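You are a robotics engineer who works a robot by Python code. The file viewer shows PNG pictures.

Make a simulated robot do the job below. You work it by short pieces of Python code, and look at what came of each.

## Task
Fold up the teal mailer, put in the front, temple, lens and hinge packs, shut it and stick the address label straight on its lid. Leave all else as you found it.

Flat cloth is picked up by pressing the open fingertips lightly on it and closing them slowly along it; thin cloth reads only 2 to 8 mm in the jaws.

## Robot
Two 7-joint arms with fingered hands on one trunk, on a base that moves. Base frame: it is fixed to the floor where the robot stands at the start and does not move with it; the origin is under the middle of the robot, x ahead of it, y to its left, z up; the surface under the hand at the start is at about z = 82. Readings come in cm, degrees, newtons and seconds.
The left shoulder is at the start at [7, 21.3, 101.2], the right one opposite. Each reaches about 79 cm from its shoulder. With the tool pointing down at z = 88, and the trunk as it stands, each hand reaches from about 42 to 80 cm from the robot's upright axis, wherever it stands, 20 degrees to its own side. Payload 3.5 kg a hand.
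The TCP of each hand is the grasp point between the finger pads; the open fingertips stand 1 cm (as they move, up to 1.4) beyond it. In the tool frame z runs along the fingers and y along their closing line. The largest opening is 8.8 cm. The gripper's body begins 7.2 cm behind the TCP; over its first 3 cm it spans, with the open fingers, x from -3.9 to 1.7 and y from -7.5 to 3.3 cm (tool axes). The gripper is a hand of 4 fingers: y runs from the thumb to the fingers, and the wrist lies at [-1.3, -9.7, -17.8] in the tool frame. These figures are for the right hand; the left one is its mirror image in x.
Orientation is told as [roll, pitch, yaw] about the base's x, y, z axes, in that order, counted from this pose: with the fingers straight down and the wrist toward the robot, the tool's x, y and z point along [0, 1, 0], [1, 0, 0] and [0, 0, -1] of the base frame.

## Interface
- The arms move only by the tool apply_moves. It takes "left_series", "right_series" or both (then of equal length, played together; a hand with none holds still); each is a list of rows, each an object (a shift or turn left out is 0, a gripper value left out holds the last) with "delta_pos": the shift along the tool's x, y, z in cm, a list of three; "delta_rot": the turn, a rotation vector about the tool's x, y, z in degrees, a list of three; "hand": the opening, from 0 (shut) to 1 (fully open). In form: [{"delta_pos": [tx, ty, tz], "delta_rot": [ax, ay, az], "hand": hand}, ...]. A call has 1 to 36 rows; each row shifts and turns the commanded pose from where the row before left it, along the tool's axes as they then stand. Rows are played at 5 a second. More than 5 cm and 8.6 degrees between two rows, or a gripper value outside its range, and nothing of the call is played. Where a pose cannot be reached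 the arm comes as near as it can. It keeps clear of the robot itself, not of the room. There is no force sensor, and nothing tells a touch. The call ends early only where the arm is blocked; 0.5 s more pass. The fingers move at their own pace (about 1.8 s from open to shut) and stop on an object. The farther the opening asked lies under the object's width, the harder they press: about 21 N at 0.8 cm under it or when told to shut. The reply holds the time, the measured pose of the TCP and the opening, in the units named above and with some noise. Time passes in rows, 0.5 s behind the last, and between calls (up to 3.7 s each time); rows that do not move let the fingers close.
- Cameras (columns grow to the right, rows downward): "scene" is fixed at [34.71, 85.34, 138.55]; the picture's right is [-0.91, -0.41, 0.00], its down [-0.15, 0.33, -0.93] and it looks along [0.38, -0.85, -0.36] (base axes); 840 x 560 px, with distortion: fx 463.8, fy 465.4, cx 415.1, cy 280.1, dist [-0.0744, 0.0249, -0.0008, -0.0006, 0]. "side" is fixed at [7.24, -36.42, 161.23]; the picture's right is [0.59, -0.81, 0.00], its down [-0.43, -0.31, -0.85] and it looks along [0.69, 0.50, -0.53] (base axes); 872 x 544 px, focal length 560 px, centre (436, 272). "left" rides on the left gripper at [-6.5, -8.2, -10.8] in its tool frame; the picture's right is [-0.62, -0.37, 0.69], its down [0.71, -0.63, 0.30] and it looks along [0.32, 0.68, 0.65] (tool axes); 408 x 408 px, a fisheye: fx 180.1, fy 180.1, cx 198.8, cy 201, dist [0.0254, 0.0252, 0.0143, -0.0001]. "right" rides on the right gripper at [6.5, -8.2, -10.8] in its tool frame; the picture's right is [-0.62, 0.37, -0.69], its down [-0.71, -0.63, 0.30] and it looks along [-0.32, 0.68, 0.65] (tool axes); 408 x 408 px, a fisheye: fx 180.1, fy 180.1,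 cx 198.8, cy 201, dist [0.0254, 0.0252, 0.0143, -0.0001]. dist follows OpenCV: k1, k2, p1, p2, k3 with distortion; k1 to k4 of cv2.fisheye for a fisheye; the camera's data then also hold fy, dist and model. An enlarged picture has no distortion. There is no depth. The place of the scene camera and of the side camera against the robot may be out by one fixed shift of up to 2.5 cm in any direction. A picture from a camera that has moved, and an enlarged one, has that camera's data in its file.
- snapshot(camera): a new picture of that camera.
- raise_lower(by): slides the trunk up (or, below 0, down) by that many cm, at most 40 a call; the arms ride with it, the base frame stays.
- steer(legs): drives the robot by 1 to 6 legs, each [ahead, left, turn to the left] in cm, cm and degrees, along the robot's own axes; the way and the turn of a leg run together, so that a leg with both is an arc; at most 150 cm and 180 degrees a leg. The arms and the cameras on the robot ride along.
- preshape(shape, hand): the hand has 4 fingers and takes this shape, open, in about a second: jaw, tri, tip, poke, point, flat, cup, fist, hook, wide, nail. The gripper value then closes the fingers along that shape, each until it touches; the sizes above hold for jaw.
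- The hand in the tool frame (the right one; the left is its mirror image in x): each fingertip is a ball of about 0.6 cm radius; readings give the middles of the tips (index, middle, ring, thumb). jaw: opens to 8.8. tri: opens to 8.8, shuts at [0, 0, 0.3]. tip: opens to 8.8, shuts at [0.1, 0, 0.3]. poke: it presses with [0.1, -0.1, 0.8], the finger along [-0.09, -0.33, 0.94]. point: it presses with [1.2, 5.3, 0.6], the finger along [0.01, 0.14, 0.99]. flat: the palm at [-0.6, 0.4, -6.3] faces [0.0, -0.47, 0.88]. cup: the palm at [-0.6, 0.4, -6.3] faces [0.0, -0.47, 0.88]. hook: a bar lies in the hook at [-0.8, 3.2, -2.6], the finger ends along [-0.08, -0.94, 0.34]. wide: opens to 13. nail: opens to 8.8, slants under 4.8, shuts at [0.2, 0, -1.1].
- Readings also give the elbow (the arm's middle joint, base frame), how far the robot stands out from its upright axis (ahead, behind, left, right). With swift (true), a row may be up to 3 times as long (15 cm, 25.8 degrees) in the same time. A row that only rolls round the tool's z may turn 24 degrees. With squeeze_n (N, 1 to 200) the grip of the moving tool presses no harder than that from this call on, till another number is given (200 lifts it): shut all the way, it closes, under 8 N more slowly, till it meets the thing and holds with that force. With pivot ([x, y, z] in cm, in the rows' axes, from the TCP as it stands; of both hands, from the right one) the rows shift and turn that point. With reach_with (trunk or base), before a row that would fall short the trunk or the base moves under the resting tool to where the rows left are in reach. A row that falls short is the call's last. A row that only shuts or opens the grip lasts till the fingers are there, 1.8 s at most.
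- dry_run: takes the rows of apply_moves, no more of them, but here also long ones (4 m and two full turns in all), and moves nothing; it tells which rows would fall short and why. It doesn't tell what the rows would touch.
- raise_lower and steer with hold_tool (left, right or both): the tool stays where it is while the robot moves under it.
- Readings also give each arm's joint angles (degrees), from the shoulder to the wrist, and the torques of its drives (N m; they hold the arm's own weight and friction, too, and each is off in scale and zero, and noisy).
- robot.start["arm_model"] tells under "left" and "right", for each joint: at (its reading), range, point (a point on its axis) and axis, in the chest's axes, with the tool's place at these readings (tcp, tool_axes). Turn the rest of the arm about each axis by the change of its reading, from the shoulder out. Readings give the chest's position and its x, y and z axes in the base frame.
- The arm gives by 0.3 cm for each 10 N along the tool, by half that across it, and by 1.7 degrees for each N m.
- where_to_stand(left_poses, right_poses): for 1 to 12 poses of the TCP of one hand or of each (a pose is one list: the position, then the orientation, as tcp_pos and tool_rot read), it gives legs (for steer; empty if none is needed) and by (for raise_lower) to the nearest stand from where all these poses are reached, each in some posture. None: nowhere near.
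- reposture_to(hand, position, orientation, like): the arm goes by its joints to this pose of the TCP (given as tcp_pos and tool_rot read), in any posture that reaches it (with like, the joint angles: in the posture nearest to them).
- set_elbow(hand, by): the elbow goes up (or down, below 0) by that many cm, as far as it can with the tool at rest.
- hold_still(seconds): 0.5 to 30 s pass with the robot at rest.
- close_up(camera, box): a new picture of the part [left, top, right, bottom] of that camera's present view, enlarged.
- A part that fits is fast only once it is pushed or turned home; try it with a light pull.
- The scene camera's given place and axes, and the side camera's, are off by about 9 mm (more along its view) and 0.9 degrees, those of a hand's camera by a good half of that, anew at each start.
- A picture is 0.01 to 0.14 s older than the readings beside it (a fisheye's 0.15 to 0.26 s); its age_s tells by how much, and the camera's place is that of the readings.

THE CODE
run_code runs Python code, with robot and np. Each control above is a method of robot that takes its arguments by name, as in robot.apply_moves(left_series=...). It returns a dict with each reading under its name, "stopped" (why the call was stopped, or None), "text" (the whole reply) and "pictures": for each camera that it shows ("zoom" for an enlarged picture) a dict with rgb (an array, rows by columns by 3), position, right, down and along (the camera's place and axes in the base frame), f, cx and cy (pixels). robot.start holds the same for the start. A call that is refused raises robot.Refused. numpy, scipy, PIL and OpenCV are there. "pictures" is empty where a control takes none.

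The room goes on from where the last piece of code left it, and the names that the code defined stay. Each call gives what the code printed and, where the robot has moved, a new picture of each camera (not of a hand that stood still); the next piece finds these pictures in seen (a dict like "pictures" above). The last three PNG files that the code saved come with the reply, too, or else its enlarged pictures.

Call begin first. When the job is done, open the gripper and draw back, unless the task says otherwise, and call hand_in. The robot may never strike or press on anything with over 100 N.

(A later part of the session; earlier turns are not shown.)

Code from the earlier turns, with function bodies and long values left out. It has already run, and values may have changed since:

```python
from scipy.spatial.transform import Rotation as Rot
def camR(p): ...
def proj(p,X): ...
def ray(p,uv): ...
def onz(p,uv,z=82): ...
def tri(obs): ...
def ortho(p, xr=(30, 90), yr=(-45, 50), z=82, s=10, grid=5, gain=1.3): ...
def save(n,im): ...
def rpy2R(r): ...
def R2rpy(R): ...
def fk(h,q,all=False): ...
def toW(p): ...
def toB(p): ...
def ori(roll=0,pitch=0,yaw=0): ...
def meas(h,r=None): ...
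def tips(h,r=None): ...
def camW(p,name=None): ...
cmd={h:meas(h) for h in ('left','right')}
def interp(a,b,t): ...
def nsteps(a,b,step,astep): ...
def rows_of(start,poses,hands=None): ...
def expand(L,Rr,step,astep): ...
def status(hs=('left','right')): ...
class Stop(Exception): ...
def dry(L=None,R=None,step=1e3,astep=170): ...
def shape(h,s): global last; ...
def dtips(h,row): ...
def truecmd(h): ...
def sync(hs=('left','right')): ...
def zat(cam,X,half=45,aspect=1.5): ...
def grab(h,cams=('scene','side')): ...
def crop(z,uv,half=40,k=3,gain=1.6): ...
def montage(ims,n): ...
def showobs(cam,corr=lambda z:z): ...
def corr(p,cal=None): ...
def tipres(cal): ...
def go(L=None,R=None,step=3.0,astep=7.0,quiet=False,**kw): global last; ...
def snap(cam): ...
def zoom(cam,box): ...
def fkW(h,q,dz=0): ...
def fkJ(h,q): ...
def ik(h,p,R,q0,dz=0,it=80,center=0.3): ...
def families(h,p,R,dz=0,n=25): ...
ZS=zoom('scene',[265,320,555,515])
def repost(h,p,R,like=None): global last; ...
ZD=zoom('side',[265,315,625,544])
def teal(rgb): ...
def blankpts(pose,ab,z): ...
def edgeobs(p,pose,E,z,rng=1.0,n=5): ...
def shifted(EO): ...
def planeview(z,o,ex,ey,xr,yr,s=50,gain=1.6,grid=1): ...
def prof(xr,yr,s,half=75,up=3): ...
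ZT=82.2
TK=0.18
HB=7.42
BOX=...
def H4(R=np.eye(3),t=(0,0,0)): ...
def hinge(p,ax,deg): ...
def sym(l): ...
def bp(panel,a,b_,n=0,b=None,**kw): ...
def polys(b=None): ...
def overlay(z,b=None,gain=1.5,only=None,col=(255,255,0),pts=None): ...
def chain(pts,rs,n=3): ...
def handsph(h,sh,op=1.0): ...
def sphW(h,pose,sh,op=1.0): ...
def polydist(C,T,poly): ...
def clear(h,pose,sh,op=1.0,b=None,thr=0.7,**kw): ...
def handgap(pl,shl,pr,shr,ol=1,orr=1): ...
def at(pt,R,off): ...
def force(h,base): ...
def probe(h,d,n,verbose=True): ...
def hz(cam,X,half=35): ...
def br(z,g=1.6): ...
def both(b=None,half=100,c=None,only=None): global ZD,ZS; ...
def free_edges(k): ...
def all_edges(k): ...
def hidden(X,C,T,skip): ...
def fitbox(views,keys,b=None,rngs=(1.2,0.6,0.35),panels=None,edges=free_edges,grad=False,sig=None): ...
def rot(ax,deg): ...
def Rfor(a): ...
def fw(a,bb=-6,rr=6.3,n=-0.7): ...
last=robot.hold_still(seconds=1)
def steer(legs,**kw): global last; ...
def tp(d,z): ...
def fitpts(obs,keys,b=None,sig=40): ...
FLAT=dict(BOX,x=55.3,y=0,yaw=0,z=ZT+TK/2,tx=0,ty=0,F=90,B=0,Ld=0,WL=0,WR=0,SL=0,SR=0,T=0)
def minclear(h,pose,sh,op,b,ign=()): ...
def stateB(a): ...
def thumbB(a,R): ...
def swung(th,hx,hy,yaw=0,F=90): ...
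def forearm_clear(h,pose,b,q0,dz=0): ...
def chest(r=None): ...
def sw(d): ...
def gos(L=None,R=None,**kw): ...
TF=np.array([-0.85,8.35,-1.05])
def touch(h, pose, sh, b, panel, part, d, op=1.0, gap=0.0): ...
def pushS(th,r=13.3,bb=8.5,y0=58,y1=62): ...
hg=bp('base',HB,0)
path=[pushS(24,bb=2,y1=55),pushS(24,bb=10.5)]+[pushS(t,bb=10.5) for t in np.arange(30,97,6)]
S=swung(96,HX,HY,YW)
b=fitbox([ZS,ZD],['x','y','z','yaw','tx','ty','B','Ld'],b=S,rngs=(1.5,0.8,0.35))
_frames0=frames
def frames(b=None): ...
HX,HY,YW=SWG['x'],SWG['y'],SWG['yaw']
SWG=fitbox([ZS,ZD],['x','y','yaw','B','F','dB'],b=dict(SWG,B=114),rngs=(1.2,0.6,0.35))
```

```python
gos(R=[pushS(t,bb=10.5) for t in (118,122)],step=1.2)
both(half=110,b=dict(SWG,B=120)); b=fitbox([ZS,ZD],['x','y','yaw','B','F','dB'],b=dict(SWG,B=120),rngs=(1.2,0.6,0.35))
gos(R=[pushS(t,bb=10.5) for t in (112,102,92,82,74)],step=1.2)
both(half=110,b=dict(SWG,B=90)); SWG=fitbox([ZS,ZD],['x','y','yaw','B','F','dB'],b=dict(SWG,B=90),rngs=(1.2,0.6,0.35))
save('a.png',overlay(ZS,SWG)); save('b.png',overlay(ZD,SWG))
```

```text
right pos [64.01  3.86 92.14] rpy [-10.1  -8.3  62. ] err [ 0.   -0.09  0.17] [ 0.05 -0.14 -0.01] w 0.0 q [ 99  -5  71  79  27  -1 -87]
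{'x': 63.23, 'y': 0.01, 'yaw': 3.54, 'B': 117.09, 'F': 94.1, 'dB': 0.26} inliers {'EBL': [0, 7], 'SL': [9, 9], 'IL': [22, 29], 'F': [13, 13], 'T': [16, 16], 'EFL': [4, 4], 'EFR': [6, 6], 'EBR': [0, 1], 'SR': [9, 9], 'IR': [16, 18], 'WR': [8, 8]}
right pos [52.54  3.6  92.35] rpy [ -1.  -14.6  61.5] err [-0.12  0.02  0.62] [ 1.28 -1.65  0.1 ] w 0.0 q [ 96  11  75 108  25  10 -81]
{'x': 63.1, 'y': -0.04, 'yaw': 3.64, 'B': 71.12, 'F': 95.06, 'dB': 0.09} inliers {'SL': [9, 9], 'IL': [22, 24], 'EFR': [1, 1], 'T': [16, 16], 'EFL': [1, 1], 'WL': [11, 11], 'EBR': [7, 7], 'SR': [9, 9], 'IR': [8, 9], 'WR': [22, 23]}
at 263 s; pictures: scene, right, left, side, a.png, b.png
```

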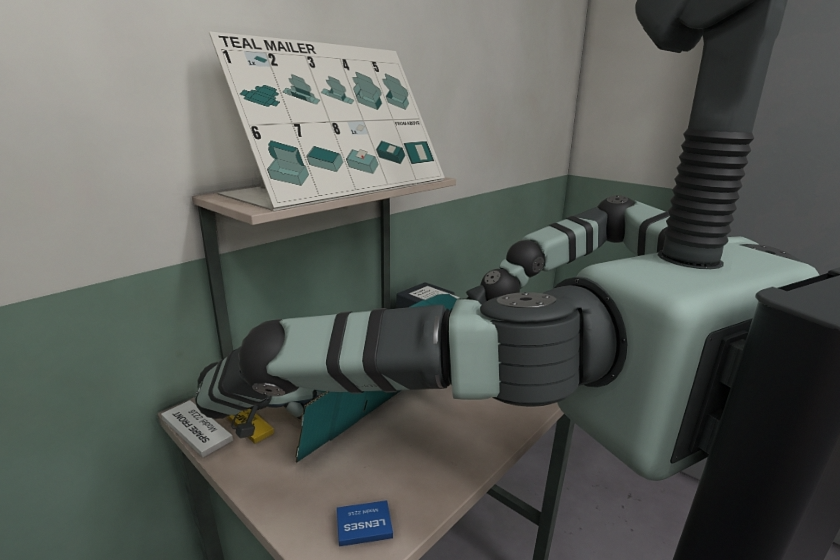

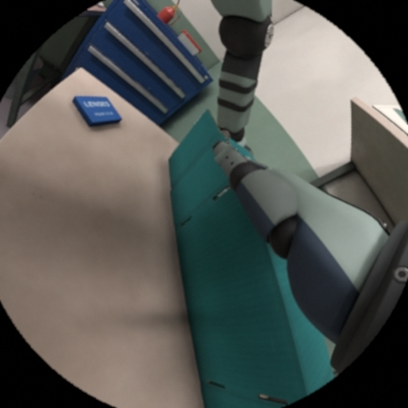

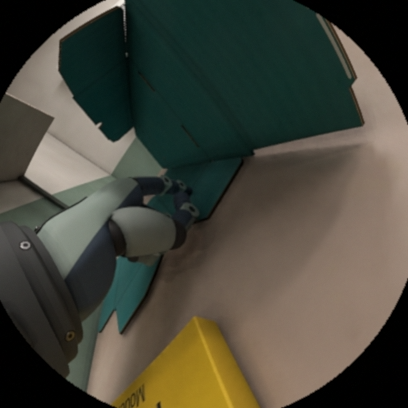

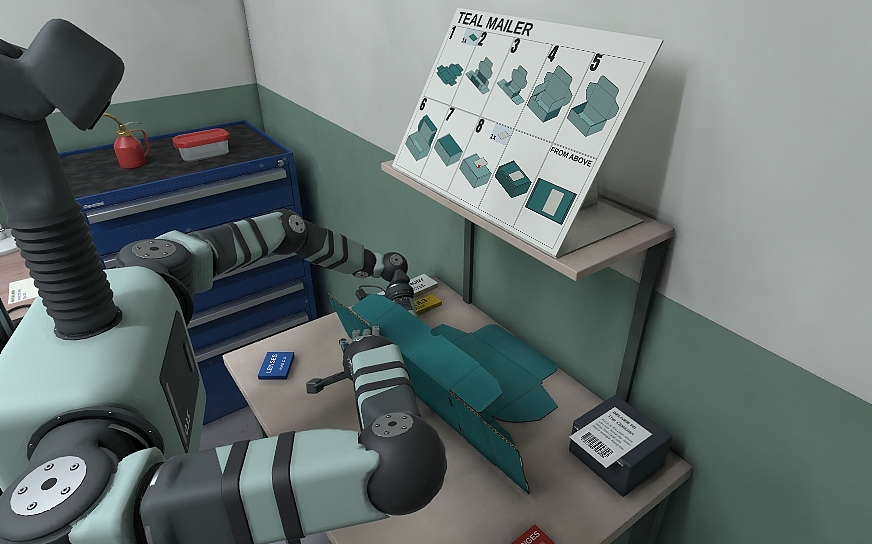

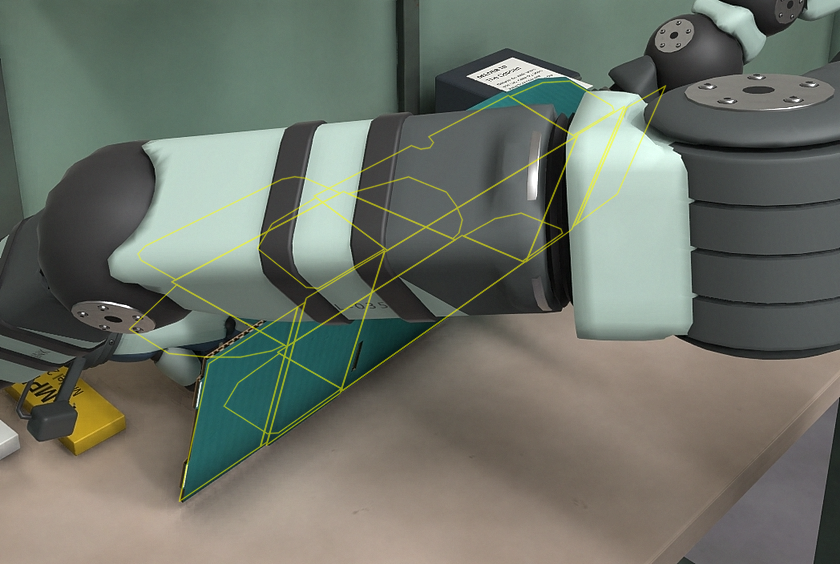

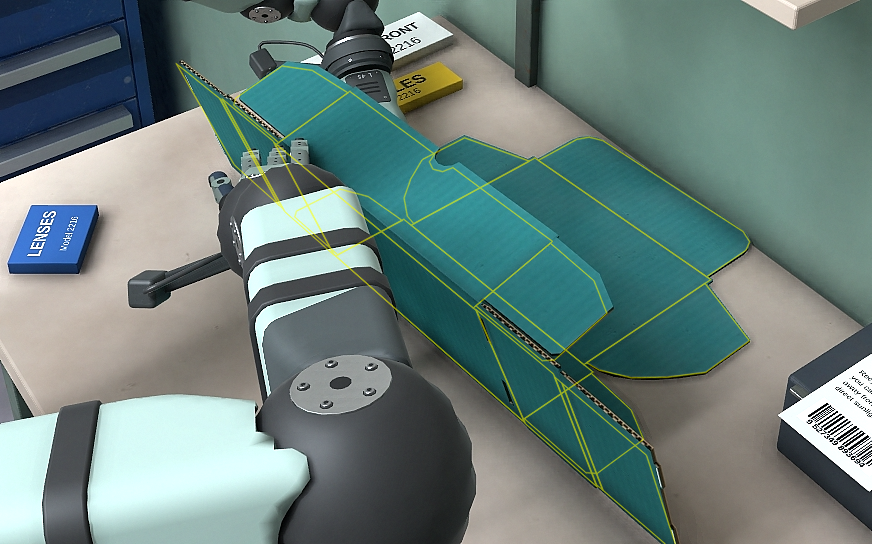

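```python
print(tips('right'),last['right_fingertips']); T=frames(SWG)['base']; print((tips('right')-T[:3,3])@T[:3,:3])
t=tips('right')[2]
save('a.png',br(zat('side',t,25),1.4)); save('b.png',br(hz('right',t,40))); save('c.png',br(hz('left',t,50),2.5))
```

```text
[[55.13 10.6  96.29]
 [57.15 10.22 95.9 ]
 [58.38  9.02 96.84]
 [51.12  8.34 97.33]] [[1.03, 8.14, -1.97], [-0.92, 8.65, -1.4], [-2.59, 8.44, -2.4], [3.44, 4.63, -4.0]]
[[ -8.18  11.13  -2.38]
 [ -7.17  10.62  -0.62]
 [ -7.69   9.35   0.78]
 [-10.5    9.13  -5.97]]
at 263 s; pictures: a.png, b.png, c.png
```

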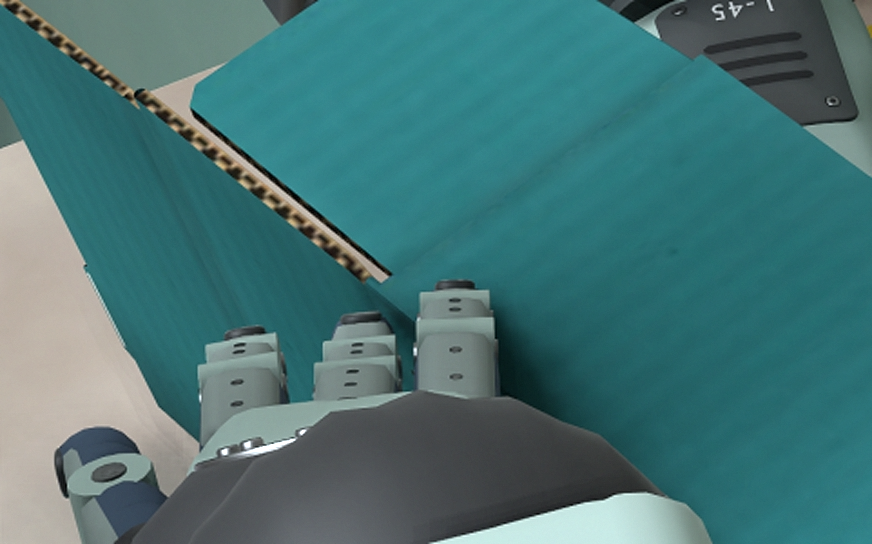

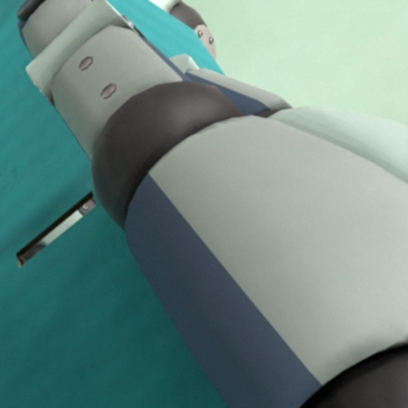

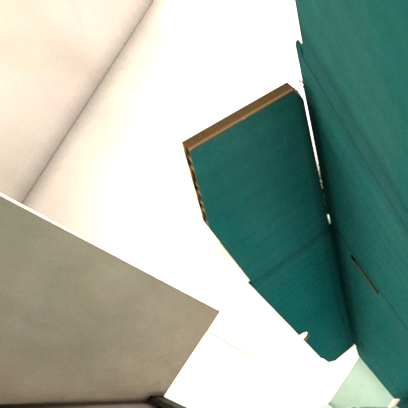

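```python
go(R=[(cmd['right'][0]+[0.8,0,2.0],None),(cmd['right'][0]+[0,0,4.0],None),(cmd['right'][0]+[-5,0,4.0],None)],step=0.7)
both(half=110,b=dict(SWG,B=85)); SWG=fitbox([ZS,ZD],['x','y','yaw','B','F','dB'],b=dict(SWG,B=84),rngs=(1.5,0.8,0.35))
save('a.png',overlay(ZS,SWG)); save('b.png',overlay(ZD,SWG))
```

```text
right pos [47.58  3.55 95.75] rpy [ -0.3 -12.7  61.1] err [-0.07 -0.03  0.02] [-0.06 -0.14 -0.13] w 0.0 q [102  14  79 121  31  14 -71]
{'x': 63.09, 'y': -0.03, 'yaw': 3.65, 'B': 74.53, 'F': 92.84, 'dB': 0.08} inliers {'SL': [18, 18], 'IL': [25, 34], 'EFR': [5, 12], 'F': [7, 7], 'T': [16, 16], 'EFL': [0, 7], 'WL': [11, 11], 'EBR': [6, 7], 'SR': [18, 18], 'IR': [23, 23], 'WR': [22, 23]}
at 267 s; pictures: scene, right, left, side, a.png, b.png
```

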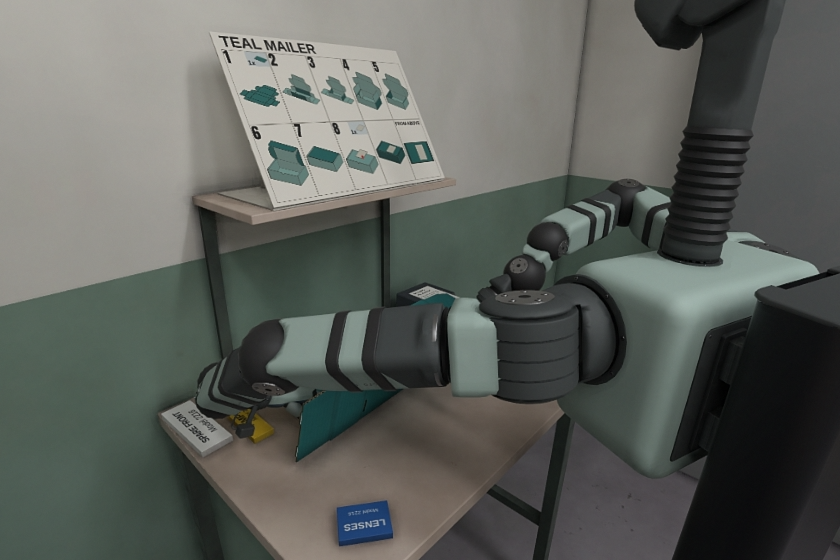

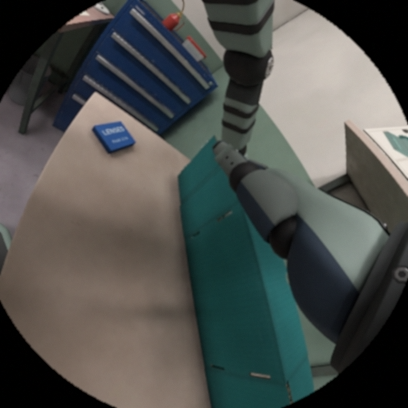

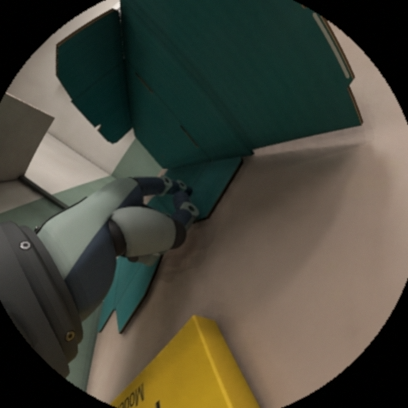

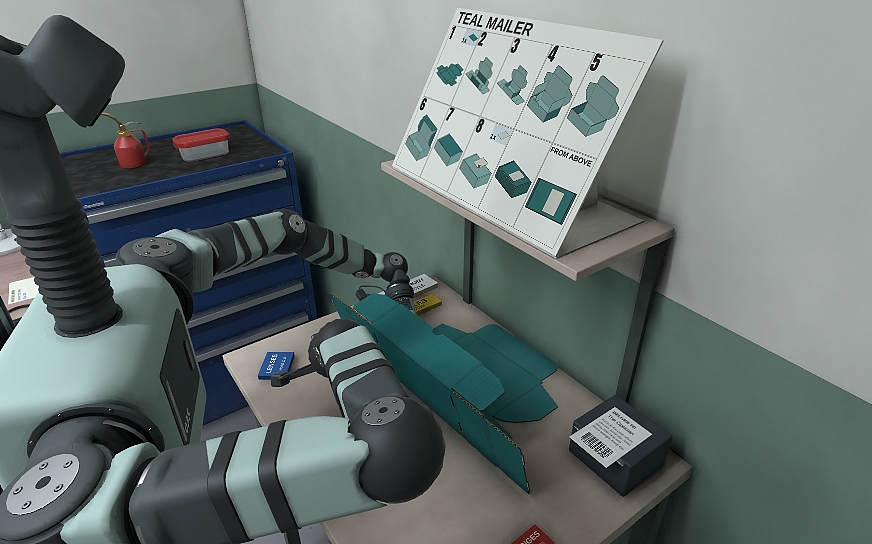

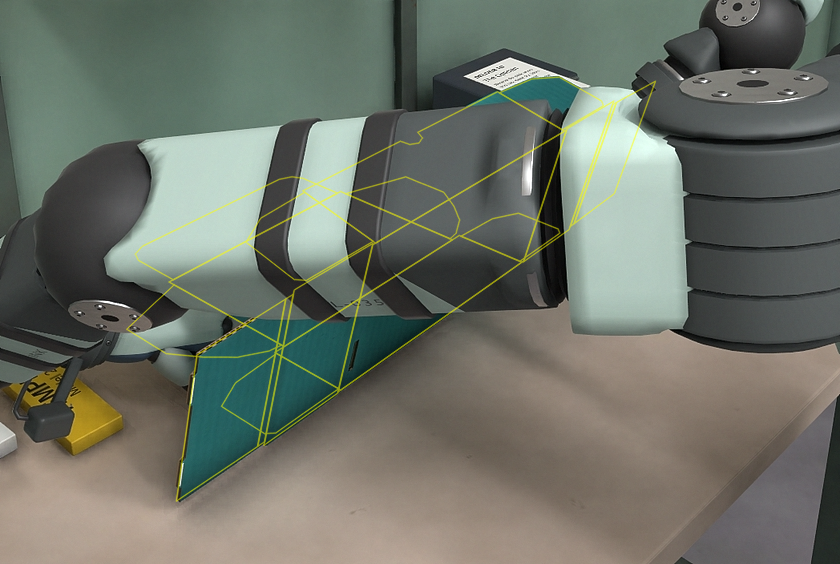

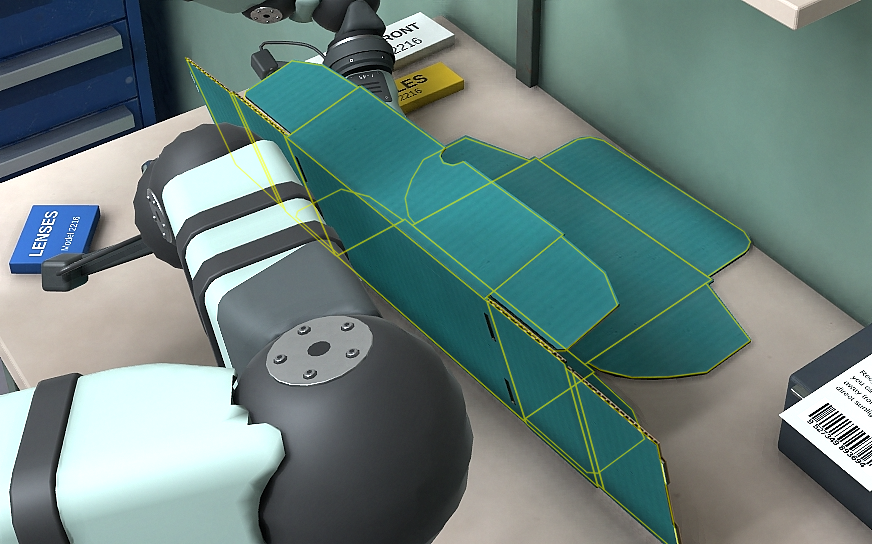

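```python
HX,HY,YW=SWG['x']+0.1,SWG['y'],SWG['yaw']
def pushS(th,r=10.5,bb=9.5):
    S=swung(th,HX,HY,YW); R=ori(np.interp(th,[60,120],[5,-5]),np.interp(th,[60,124],[-16,-8]),55)
    n=frames(S)['base'][:3,2]
    return touch('right',at(bp('base',HB-r,bb,-2.0,b=S),R,TF),'flat',S,'base',('fingers',),n)
print(clear('left',meas('left'),'point',b=dict(SWG,B=126),thr=1.5),clear('right',pushS(126),'flat',b=dict(SWG,B=126),thr=1.0))
gos(R=[(pushS(66)[0]+[-2,0,1],pushS(66)[1])]+[pushS(t) for t in (66,74,82,90,98,106,112,118,122,126)],step=1.2)
both(half=110,b=dict(SWG,B=124)); b=fitbox([ZS,ZD],['x','y','yaw','B','F','dB'],b=dict(SWG,B=124),rngs=(1.2,0.6,0.35))
save('a.png',overlay(ZS,b)); save('b.png',overlay(ZD,b))
```

```text
{'index-B': -0.1, 'palm-EFL': 1.3, 'index-EBL': -0.2, 'curl-EBL': 1.1, 'thumb-EBL': 0.7, 'palm-SL': 1.2, 'index-SL': 1.2, 'palm-UL': 1.5, 'curl-WL': 0.9, 'index-table': 0.0, 'curl-table': 0.3, 'thumb-table': 0.9} {'fingers-base': -0.1}
right pos [62.51  3.51 89.36] rpy [-4.9 -8.1 55.2] err [ 0.09 -0.05  0.08] [0.14 0.02 0.21] w 0.0 q [ 96  -3  72  82  29   3 -82]
{'x': 63.15, 'y': -0.01, 'yaw': 3.56, 'B': 122.89, 'F': 94.24, 'dB': 0.25} inliers {'EBL': [0, 7], 'SL': [9, 9], 'IL': [25, 32], 'F': [11, 11], 'T': [17, 17], 'EFL': [9, 9], 'EFR': [5, 7], 'EBR': [0, 3], 'SR': [9, 9], 'IR': [16, 18], 'WR': [6, 7]}
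at 272 s; pictures: scene, right, left, side, a.png, b.png
```

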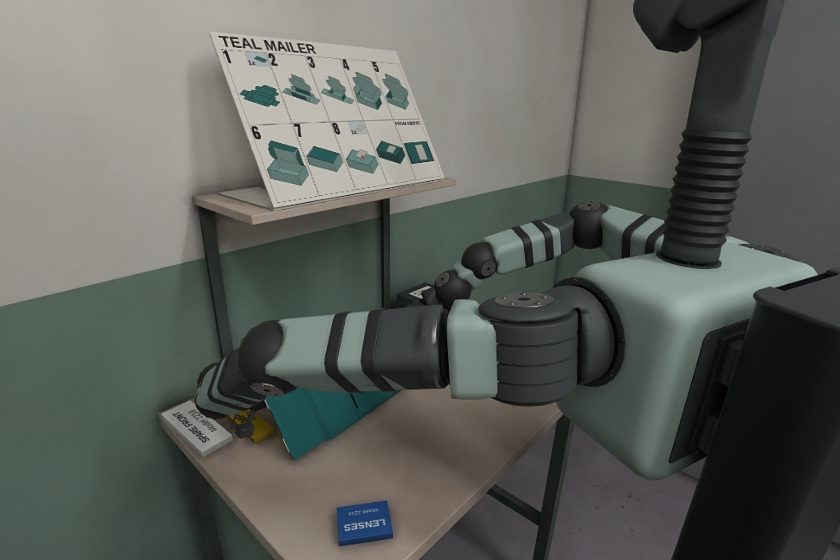

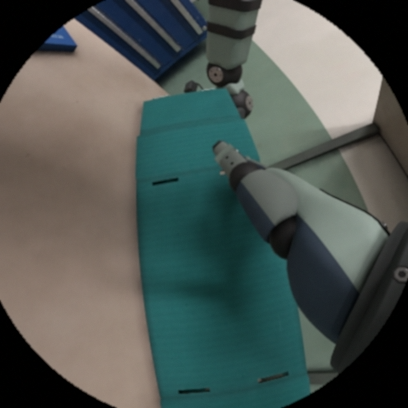

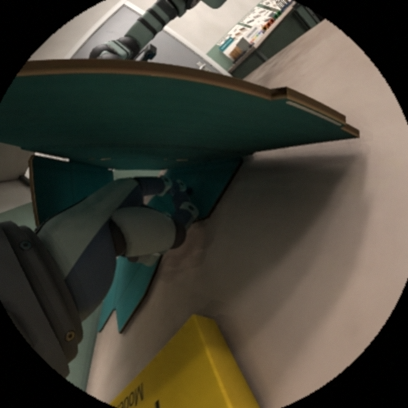

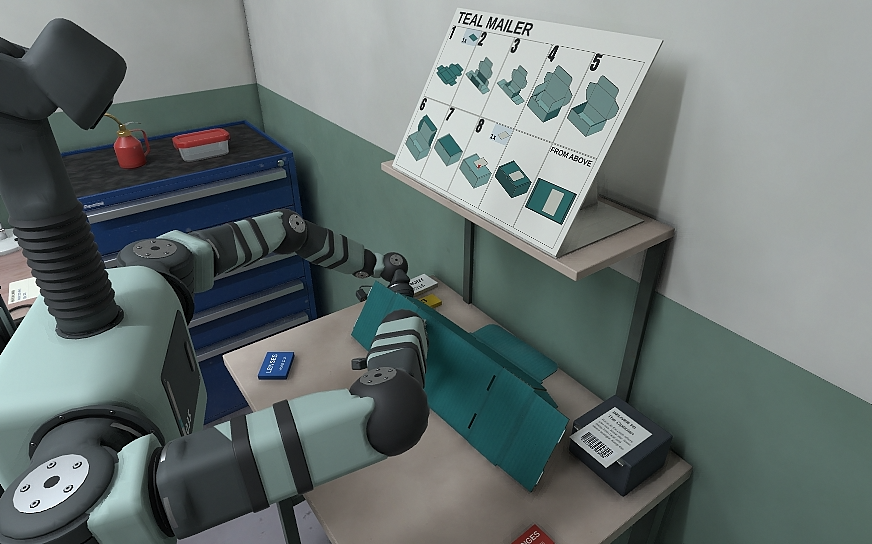

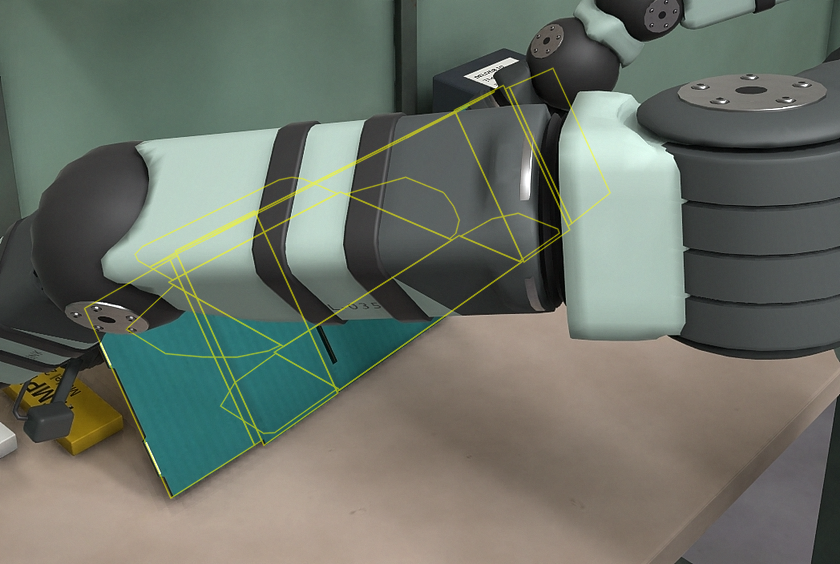

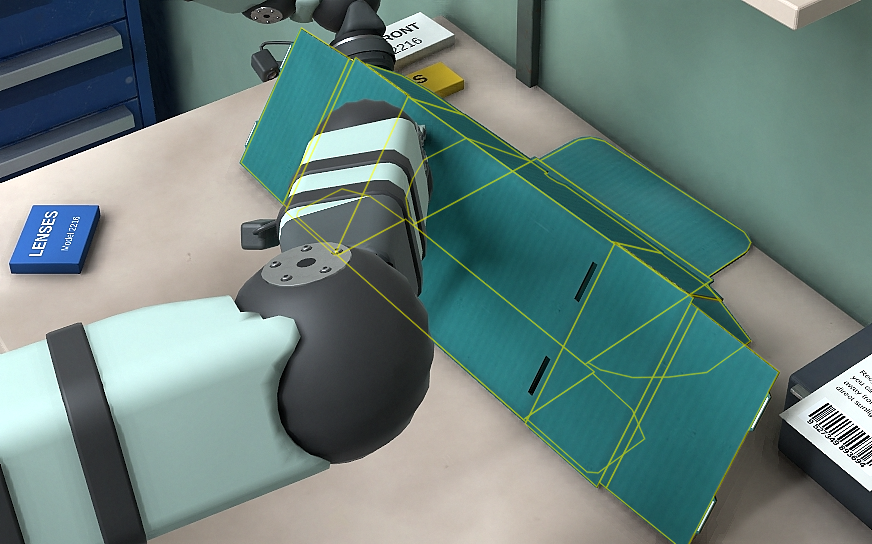

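```python
gos(R=[pushS(t) for t in (116,108,100,92,84)]+[(pushS(84)[0]+[-4,0,0],None)],step=1.0)
both(half=110,b=dict(SWG,B=90)); SWG=fitbox([ZS,ZD],['x','y','yaw','B','F','dB'],b=dict(SWG,B=90),rngs=(1.5,0.8,0.35))
save('a.png',overlay(ZS,SWG)); save('b.png',overlay(ZD,SWG))
```

```text
right pos [50.52  3.27 89.85] rpy [  0.7 -12.7  54.9] err [-0.13 -0.03  0.17] [-0.41 -0.07 -0.17] w 0.0 q [ 95  11  73 114  26  19 -75]
{'x': 63.09, 'y': -0.05, 'yaw': 3.62, 'B': 85.76, 'F': 92.83, 'dB': -0.03} inliers {'SL': [18, 18], 'IL': [35, 41], 'EFR': [1, 14], 'SR': [25, 25], 'IR': [27, 27], 'F': [13, 13], 'T': [17, 17], 'EFL': [0, 7], 'WL': [8, 8], 'WR': [18, 18]}
at 275 s; pictures: scene, right, side, a.png, b.png
```

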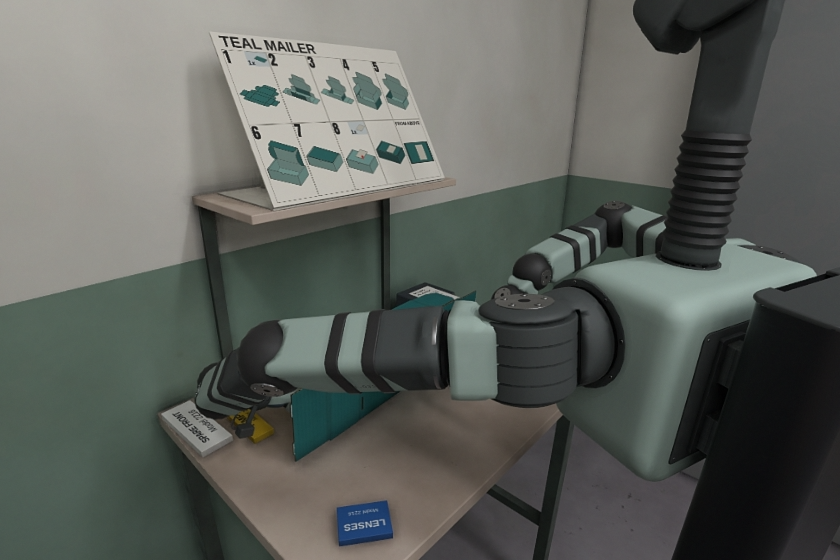

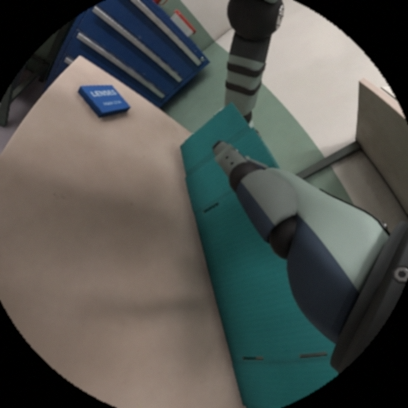

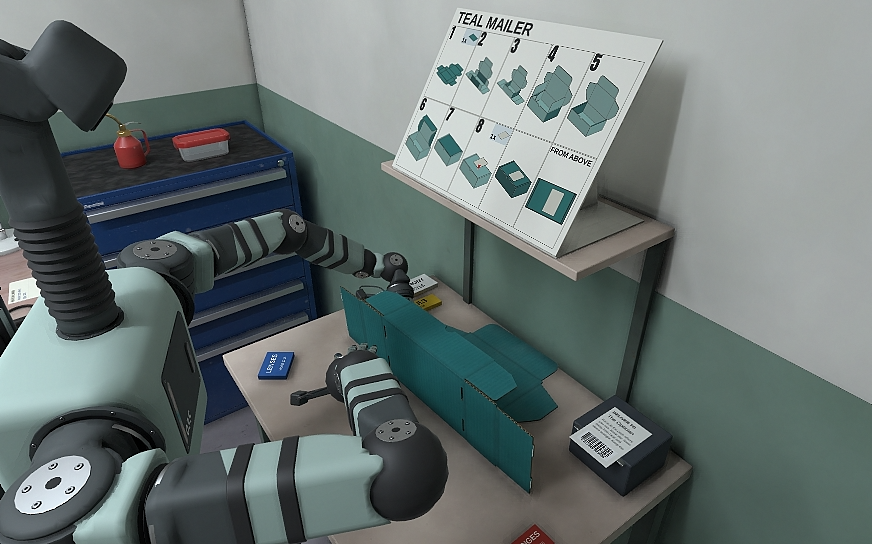

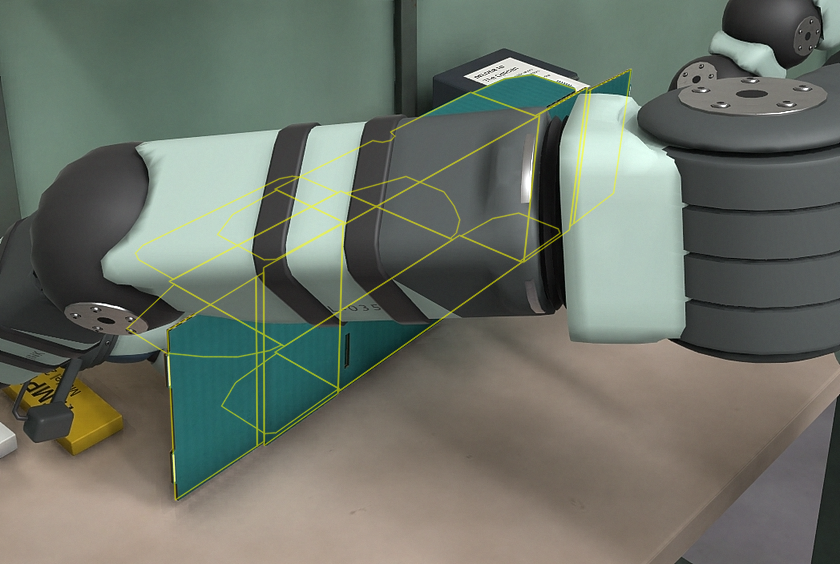

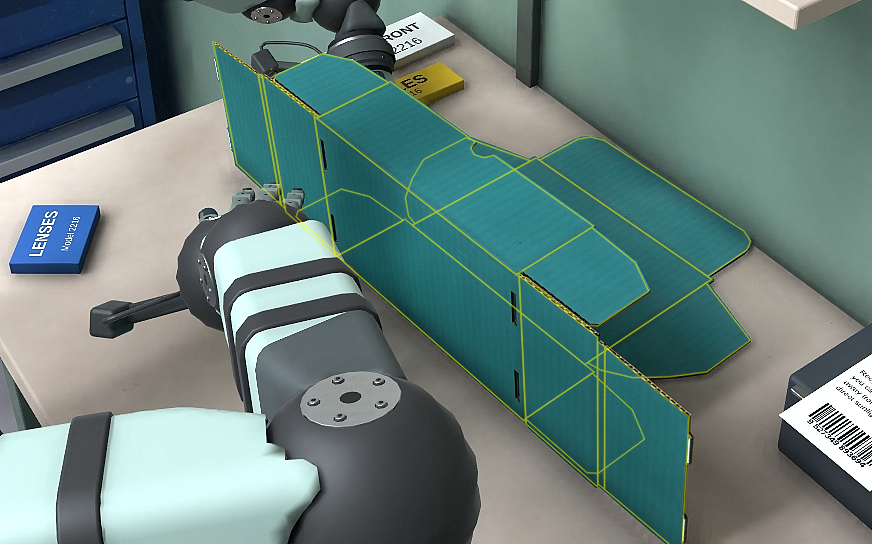

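```python
print(clear('left',meas('left'),'point',b=dict(SWG,B=131),thr=1.2),clear('right',pushS(134),'flat',b=dict(SWG,B=131),thr=1.0))
gos(R=[pushS(t) for t in (84,92,100,108,116,122,127,131,134)],step=1.2)
both(half=110,b=dict(SWG,B=130)); b=fitbox([ZS,ZD],['x','y','yaw','B','F','dB'],b=dict(SWG,B=130),rngs=(1.2,0.6,0.35)); zb=ZD
gos(R=[pushS(t) for t in (126,118,110,102,94,88)]+[(pushS(88)[0]+[-4,0,0],None)],step=1.0)
both(half=110,b=dict(SWG,B=90)); SWG=fitbox([ZS,ZD],['x','y','yaw','B','F','dB'],b=dict(SWG,B=91),rngs=(1.5,0.8,0.35))
save('a.png',overlay(zb,b)); save('b.png',overlay(ZD,SWG))
```

```text
{'index-B': -0.1, 'palm-EFL': 1.0, 'index-EBL': -0.2, 'curl-EBL': 1.1, 'thumb-EBL': 0.6, 'palm-SL': 0.5, 'index-SL': 0.5, 'palm-UL': 0.7, 'ring-IL': 0.6, 'palm-IL': 0.8, 'curl-WL': 0.9, 'index-table': -0.0, 'curl-table': 0.3, 'thumb-table': 0.8} {'fingers-base': -0.7}
right pos [63.8   3.63 88.53] rpy [-5.1 -8.1 55.2] err [ 0.07 -0.01  0.12] [ 0.03 -0.14  0.19] w 0.0 q [ 94  -4  72  77  28   2 -84]
{'x': 63.18, 'y': -0.04, 'yaw': 3.66, 'B': 129.6, 'F': 94.62, 'dB': 0.27} inliers {'EBL': [0, 7], 'SL': [9, 14], 'IL': [26, 34], 'F': [7, 8], 'T': [16, 16], 'EFL': [11, 11], 'WL': [3, 3], 'EFR': [2, 5], 'EBR': [0, 4], 'SR': [9, 9], 'IR': [18, 23], 'WR': [7, 8]}
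right pos [51.49  3.22 90.08] rpy [  0.1 -12.4  54.6] err [ 0.12 -0.1   0.18] [-0.21 -0.13 -0.45] w 0.0 q [ 95  10  73 112  26  18 -75]
{'x': 63.12, 'y': -0.06, 'yaw': 3.72, 'B': 94.23, 'F': 93.14, 'dB': -0.04} inliers {'SL': [18, 18], 'IL': [31, 35], 'EFR': [2, 10], 'SR': [22, 22], 'IR': [26, 26], 'F': [13, 13], 'T': [16, 16], 'EFL': [3, 10], 'WL': [4, 4], 'WR': [16, 16]}
at 282 s; pictures: scene, right, left, side, a.png, b.png
```

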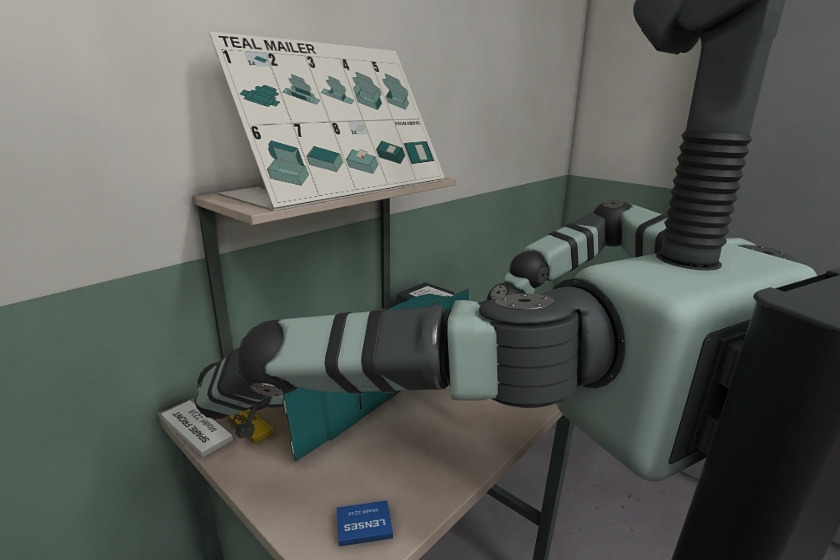

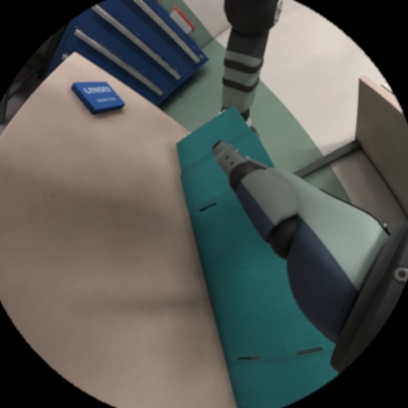

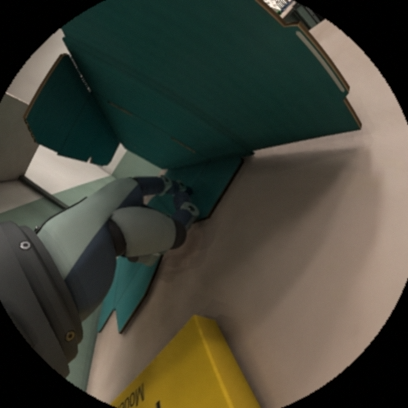

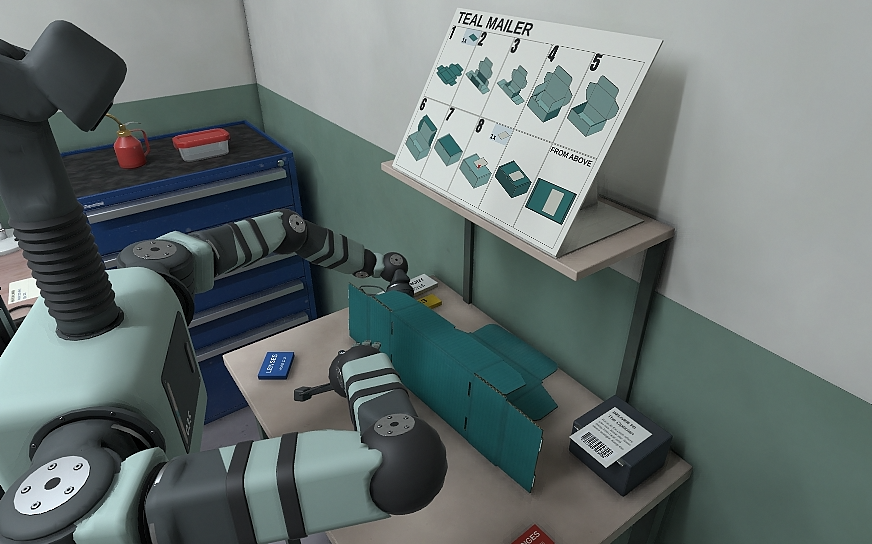

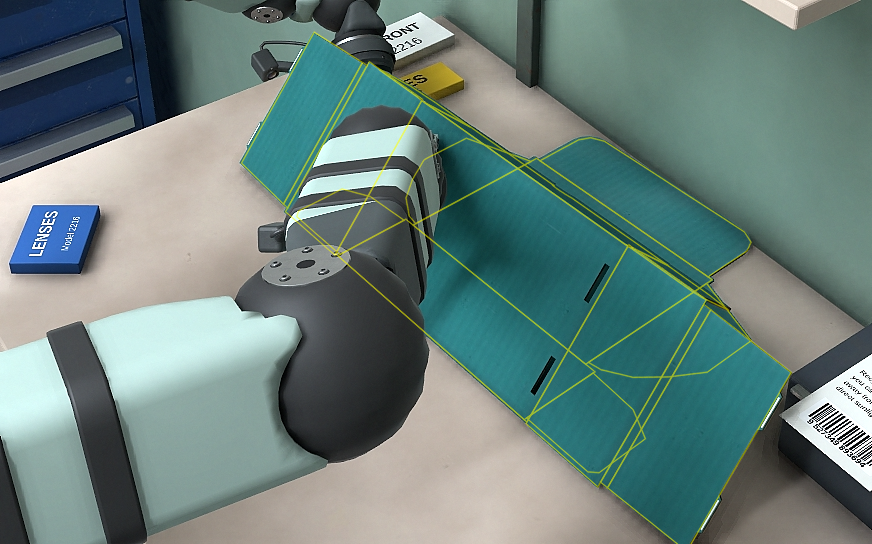

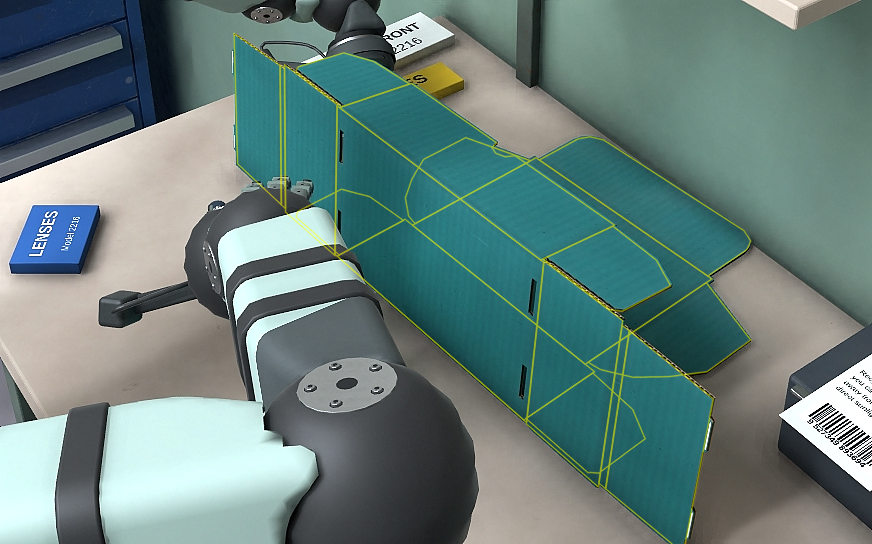

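```python
Rl=cmd['left'][1]
gos(L=[(cmd['left'][0]+[0,0,1.6],None),(cmd['left'][0]+[1,12,5.5],None)],R=[([47,-8,96],ori(0,0,45)),([46,-22,98],ori(0,0,45))],step=1.5)
def laid(psi,S=None):
    S=S or SWG
    return dict(S,dB=-psi)
def earpinch(S,tilt=18,h=4.6,bb=15.5,ang=8):
    T=frames(S)['EFL']; Rm=T[:3,:3]
    up=-Rm[:,0]; out=Rm[:,1]; nin=Rm[:,2]   # up the wall, outward, toward the inner face
    z=-out; y=nin; x=np.cross(y,z); R=np.array([x,y,z]).T
    # tilt the wrist up the wall, and undo the pinch's own skew
    a=np.cross(out,up); R=rot(a,tilt)@R
    R=rot(R[:,0],ang)@R
    return (T@np.array([-HB-h,bb,0,1.]))[:3],R
for ang in (0,):
  for psi in (0,30,60,94):
    S=laid(psi); ps=earpinch(S,ang=ang); q,e,m,P=ik('left',ps[0],ps[1],last['left_joint angles'])
    print(psi,ps[0],R2rpy(ps[1]),ps[1][:,0],clear('left',ps,'jaw',0.3 if psi==0 else 0.02,b=S,thr=1.0),np.round(q),round(e,1),round(m),P[5])
path=[earpinch(laid(p_),ang=0) for p_ in np.arange(0,95,10.4)]
print(dry(L=[(path[0][0]+[0,10,2],path[0][1])]+path).split('fingertips')[0])
```

```text
left pos [70.25 28.51 85.44] rpy [  -0.2  -21.9 -109.9] err [-0.17 -0.06  0.09] [0.16 0.14 0.03] w 8.05 q [  75   59   56   31  -23 -101 -110]
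right pos [ 46.22 -22.04  98.18] rpy [ 0.2  0.1 45. ] err [ 0.22 -0.04  0.18] [ 0.07  0.21 -0.  ] w 0.0 q [116  52  73 126  46  -9 -76]
0 [67.76 15.77 96.52] [ 105.71   82.62 -178.59] [-0.96  0.25  0.12] {} [  74.   56.   23.   18.  -84.  -58. -172.] 27.1 0 [ 73.14  40.96 101.04]
30 [59.9  15.26 97.44] [-71.29  67.38   4.49] [-0.9   0.25 -0.36] {'index-EFL': -0.0, 'mid-EFL': -0.0, 'ring f-EFL': -0.0, 'thumb-EFL': 0.1} [110.  99.  70. 115.  54. -31.  24.] 0.0 29 [ 58.98  32.49 108.12]
60 [52.64 14.79 94.31] [-71.77  37.38   4.09] [-0.6   0.27 -0.75] {'index-EFL': -0.0, 'mid-EFL': -0.0, 'ring f-EFL': -0.0, 'thumb-EFL': 0.1} [ 95. 121.  67. 139.  29.  -9.  -2.] 0.0 5 [ 46.37  31.67 103.65]
94 [47.55 14.46 86.94] [-71.98   3.38   4.02] [-0.08  0.3  -0.95] {'index-EFL': -0.0, 'mid-EFL': -0.0, 'ring f-EFL': -0.0, 'thumb-EFL': 0.1} [ 75.  98.  18. 134. -52. -10. -58.] 0.0 10 [36.95 31.06 91.81]
left hand would fall short: row 2, 3, 4, 5, 6, 7, 8, 9, 10, 11, 12 (row 2: joint 6, 7 at its end (1 is at the shoulder); short by 3.5 cm and 44.0 degrees; another posture of the arm reaches the last pose; with reach_with the robot looks for a place from which the rows are in reach)
left
at 287 s; pictures: scene, right, left, side
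```

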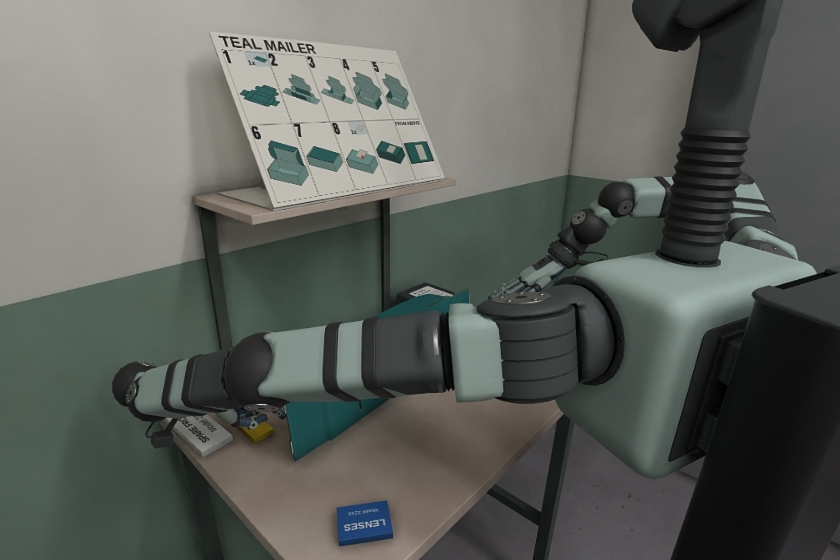

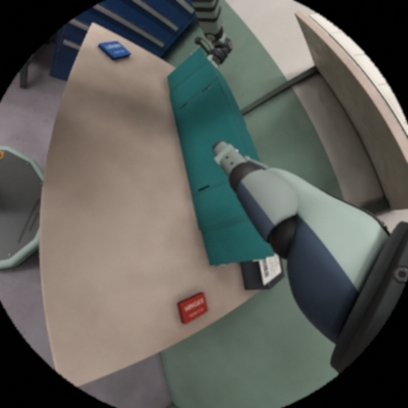

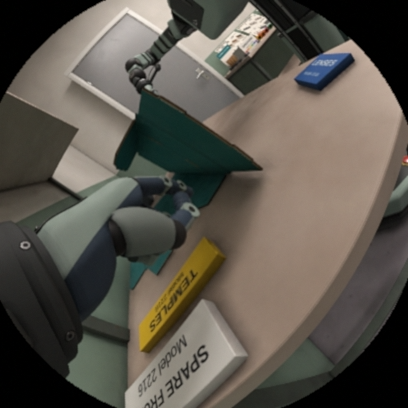

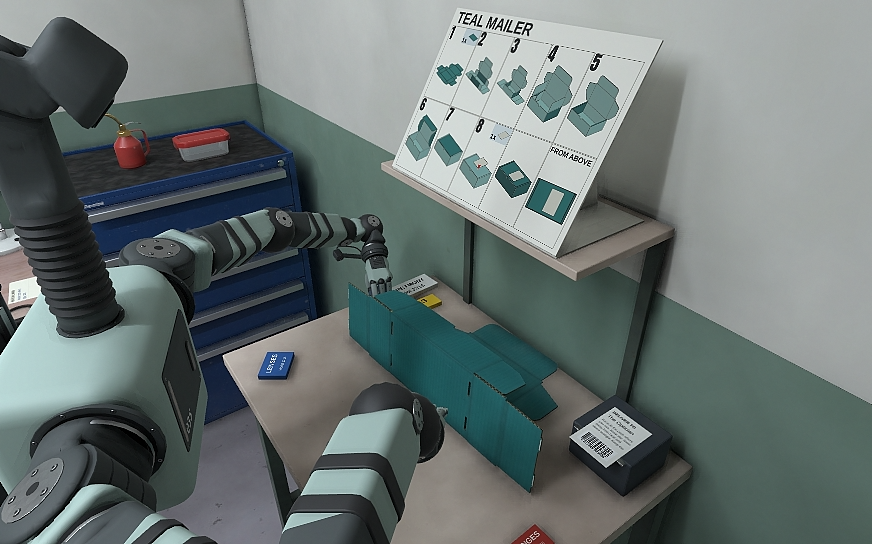

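```python
gos(L=[([67,36,93],ori(0,-15,-95)),([62,38,104],ori(0,-5,-60))],step=3)
steer([[-7.5,-5.6,0],[0,0,22]])
both(half=110,b=SWG); SWG=fitbox([ZS,ZD],['x','y','yaw','B','F'],b=dict(SWG,dB=0),rngs=(1.0,0.5,0.35))
for psi in (0,45,94):
    ps=earpinch(laid(psi),ang=0); print(psi); families('left',ps[0],ps[1],0,14)
```

```text
left pos [ 61.86  37.9  103.86] rpy [ -0.1  -5.  -59.9] err [-0.14 -0.1  -0.14] [-0.05  0.09  0.09] w 8.05 q [161  37 -73  91 -73 -42 -60]
None [13.14, 30.99, -18.0] [  2.96  -0.05 115.1 ]
left pos [ 35.31  51.92 103.9 ] rpy [  0.   -5.2 -37.6] err [-0.06  0.01  0.01] [-0.12 -0.01 -0.  ] w 8.05 q [161  37 -73  91 -73 -42 -60]
right pos [43.63 -9.54 98.19] rpy [ 0.1  0.  67.2] err [0.02 0.02 0.02] [ 0.01  0.17 -0.11] w 0.0 q [115  52  75 126  47  -8 -76]
{'x': 63.1, 'y': -0.01, 'yaw': 3.66, 'B': 94.23, 'F': 93.16} inliers {'F': [13, 13], 'T': [17, 17], 'EFL': [3, 10], 'SL': [9, 9], 'IL': [13, 13], 'WL': [4, 4], 'EFR': [0, 7], 'SR': [18, 18], 'IR': [22, 22], 'WR': [16, 16]}
0
45
  q [121  42  22  93 -12 -34  41] marg 49 elbow [ 30.42  40.35 124.44] wrist [ 52.4   32.13 106.71]
  q [ 92  57  79  90  37 -31  15] marg 47 elbow [ 28.27  44.42 115.29] wrist [ 52.4   32.13 106.71]
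  q [123  27  -1  89 -44 -29  58] marg 40 elbow [ 33.37  34.59 127.05] wrist [ 52.4   32.13 106.71]
94
  q [ 95  56  21 111 -47   0 -26] marg 33 elbow [ 27.37  45.07 113.79] wrist [36.97 31.14 91.81]
  q [ 59  71  75 113 -18  -5 -37] marg 31 elbow [ 19.76  48.29 108.09] wrist [36.97 31.14 91.81]
at 294 s; pictures: scene, right, left, side, a.png, b.png
```

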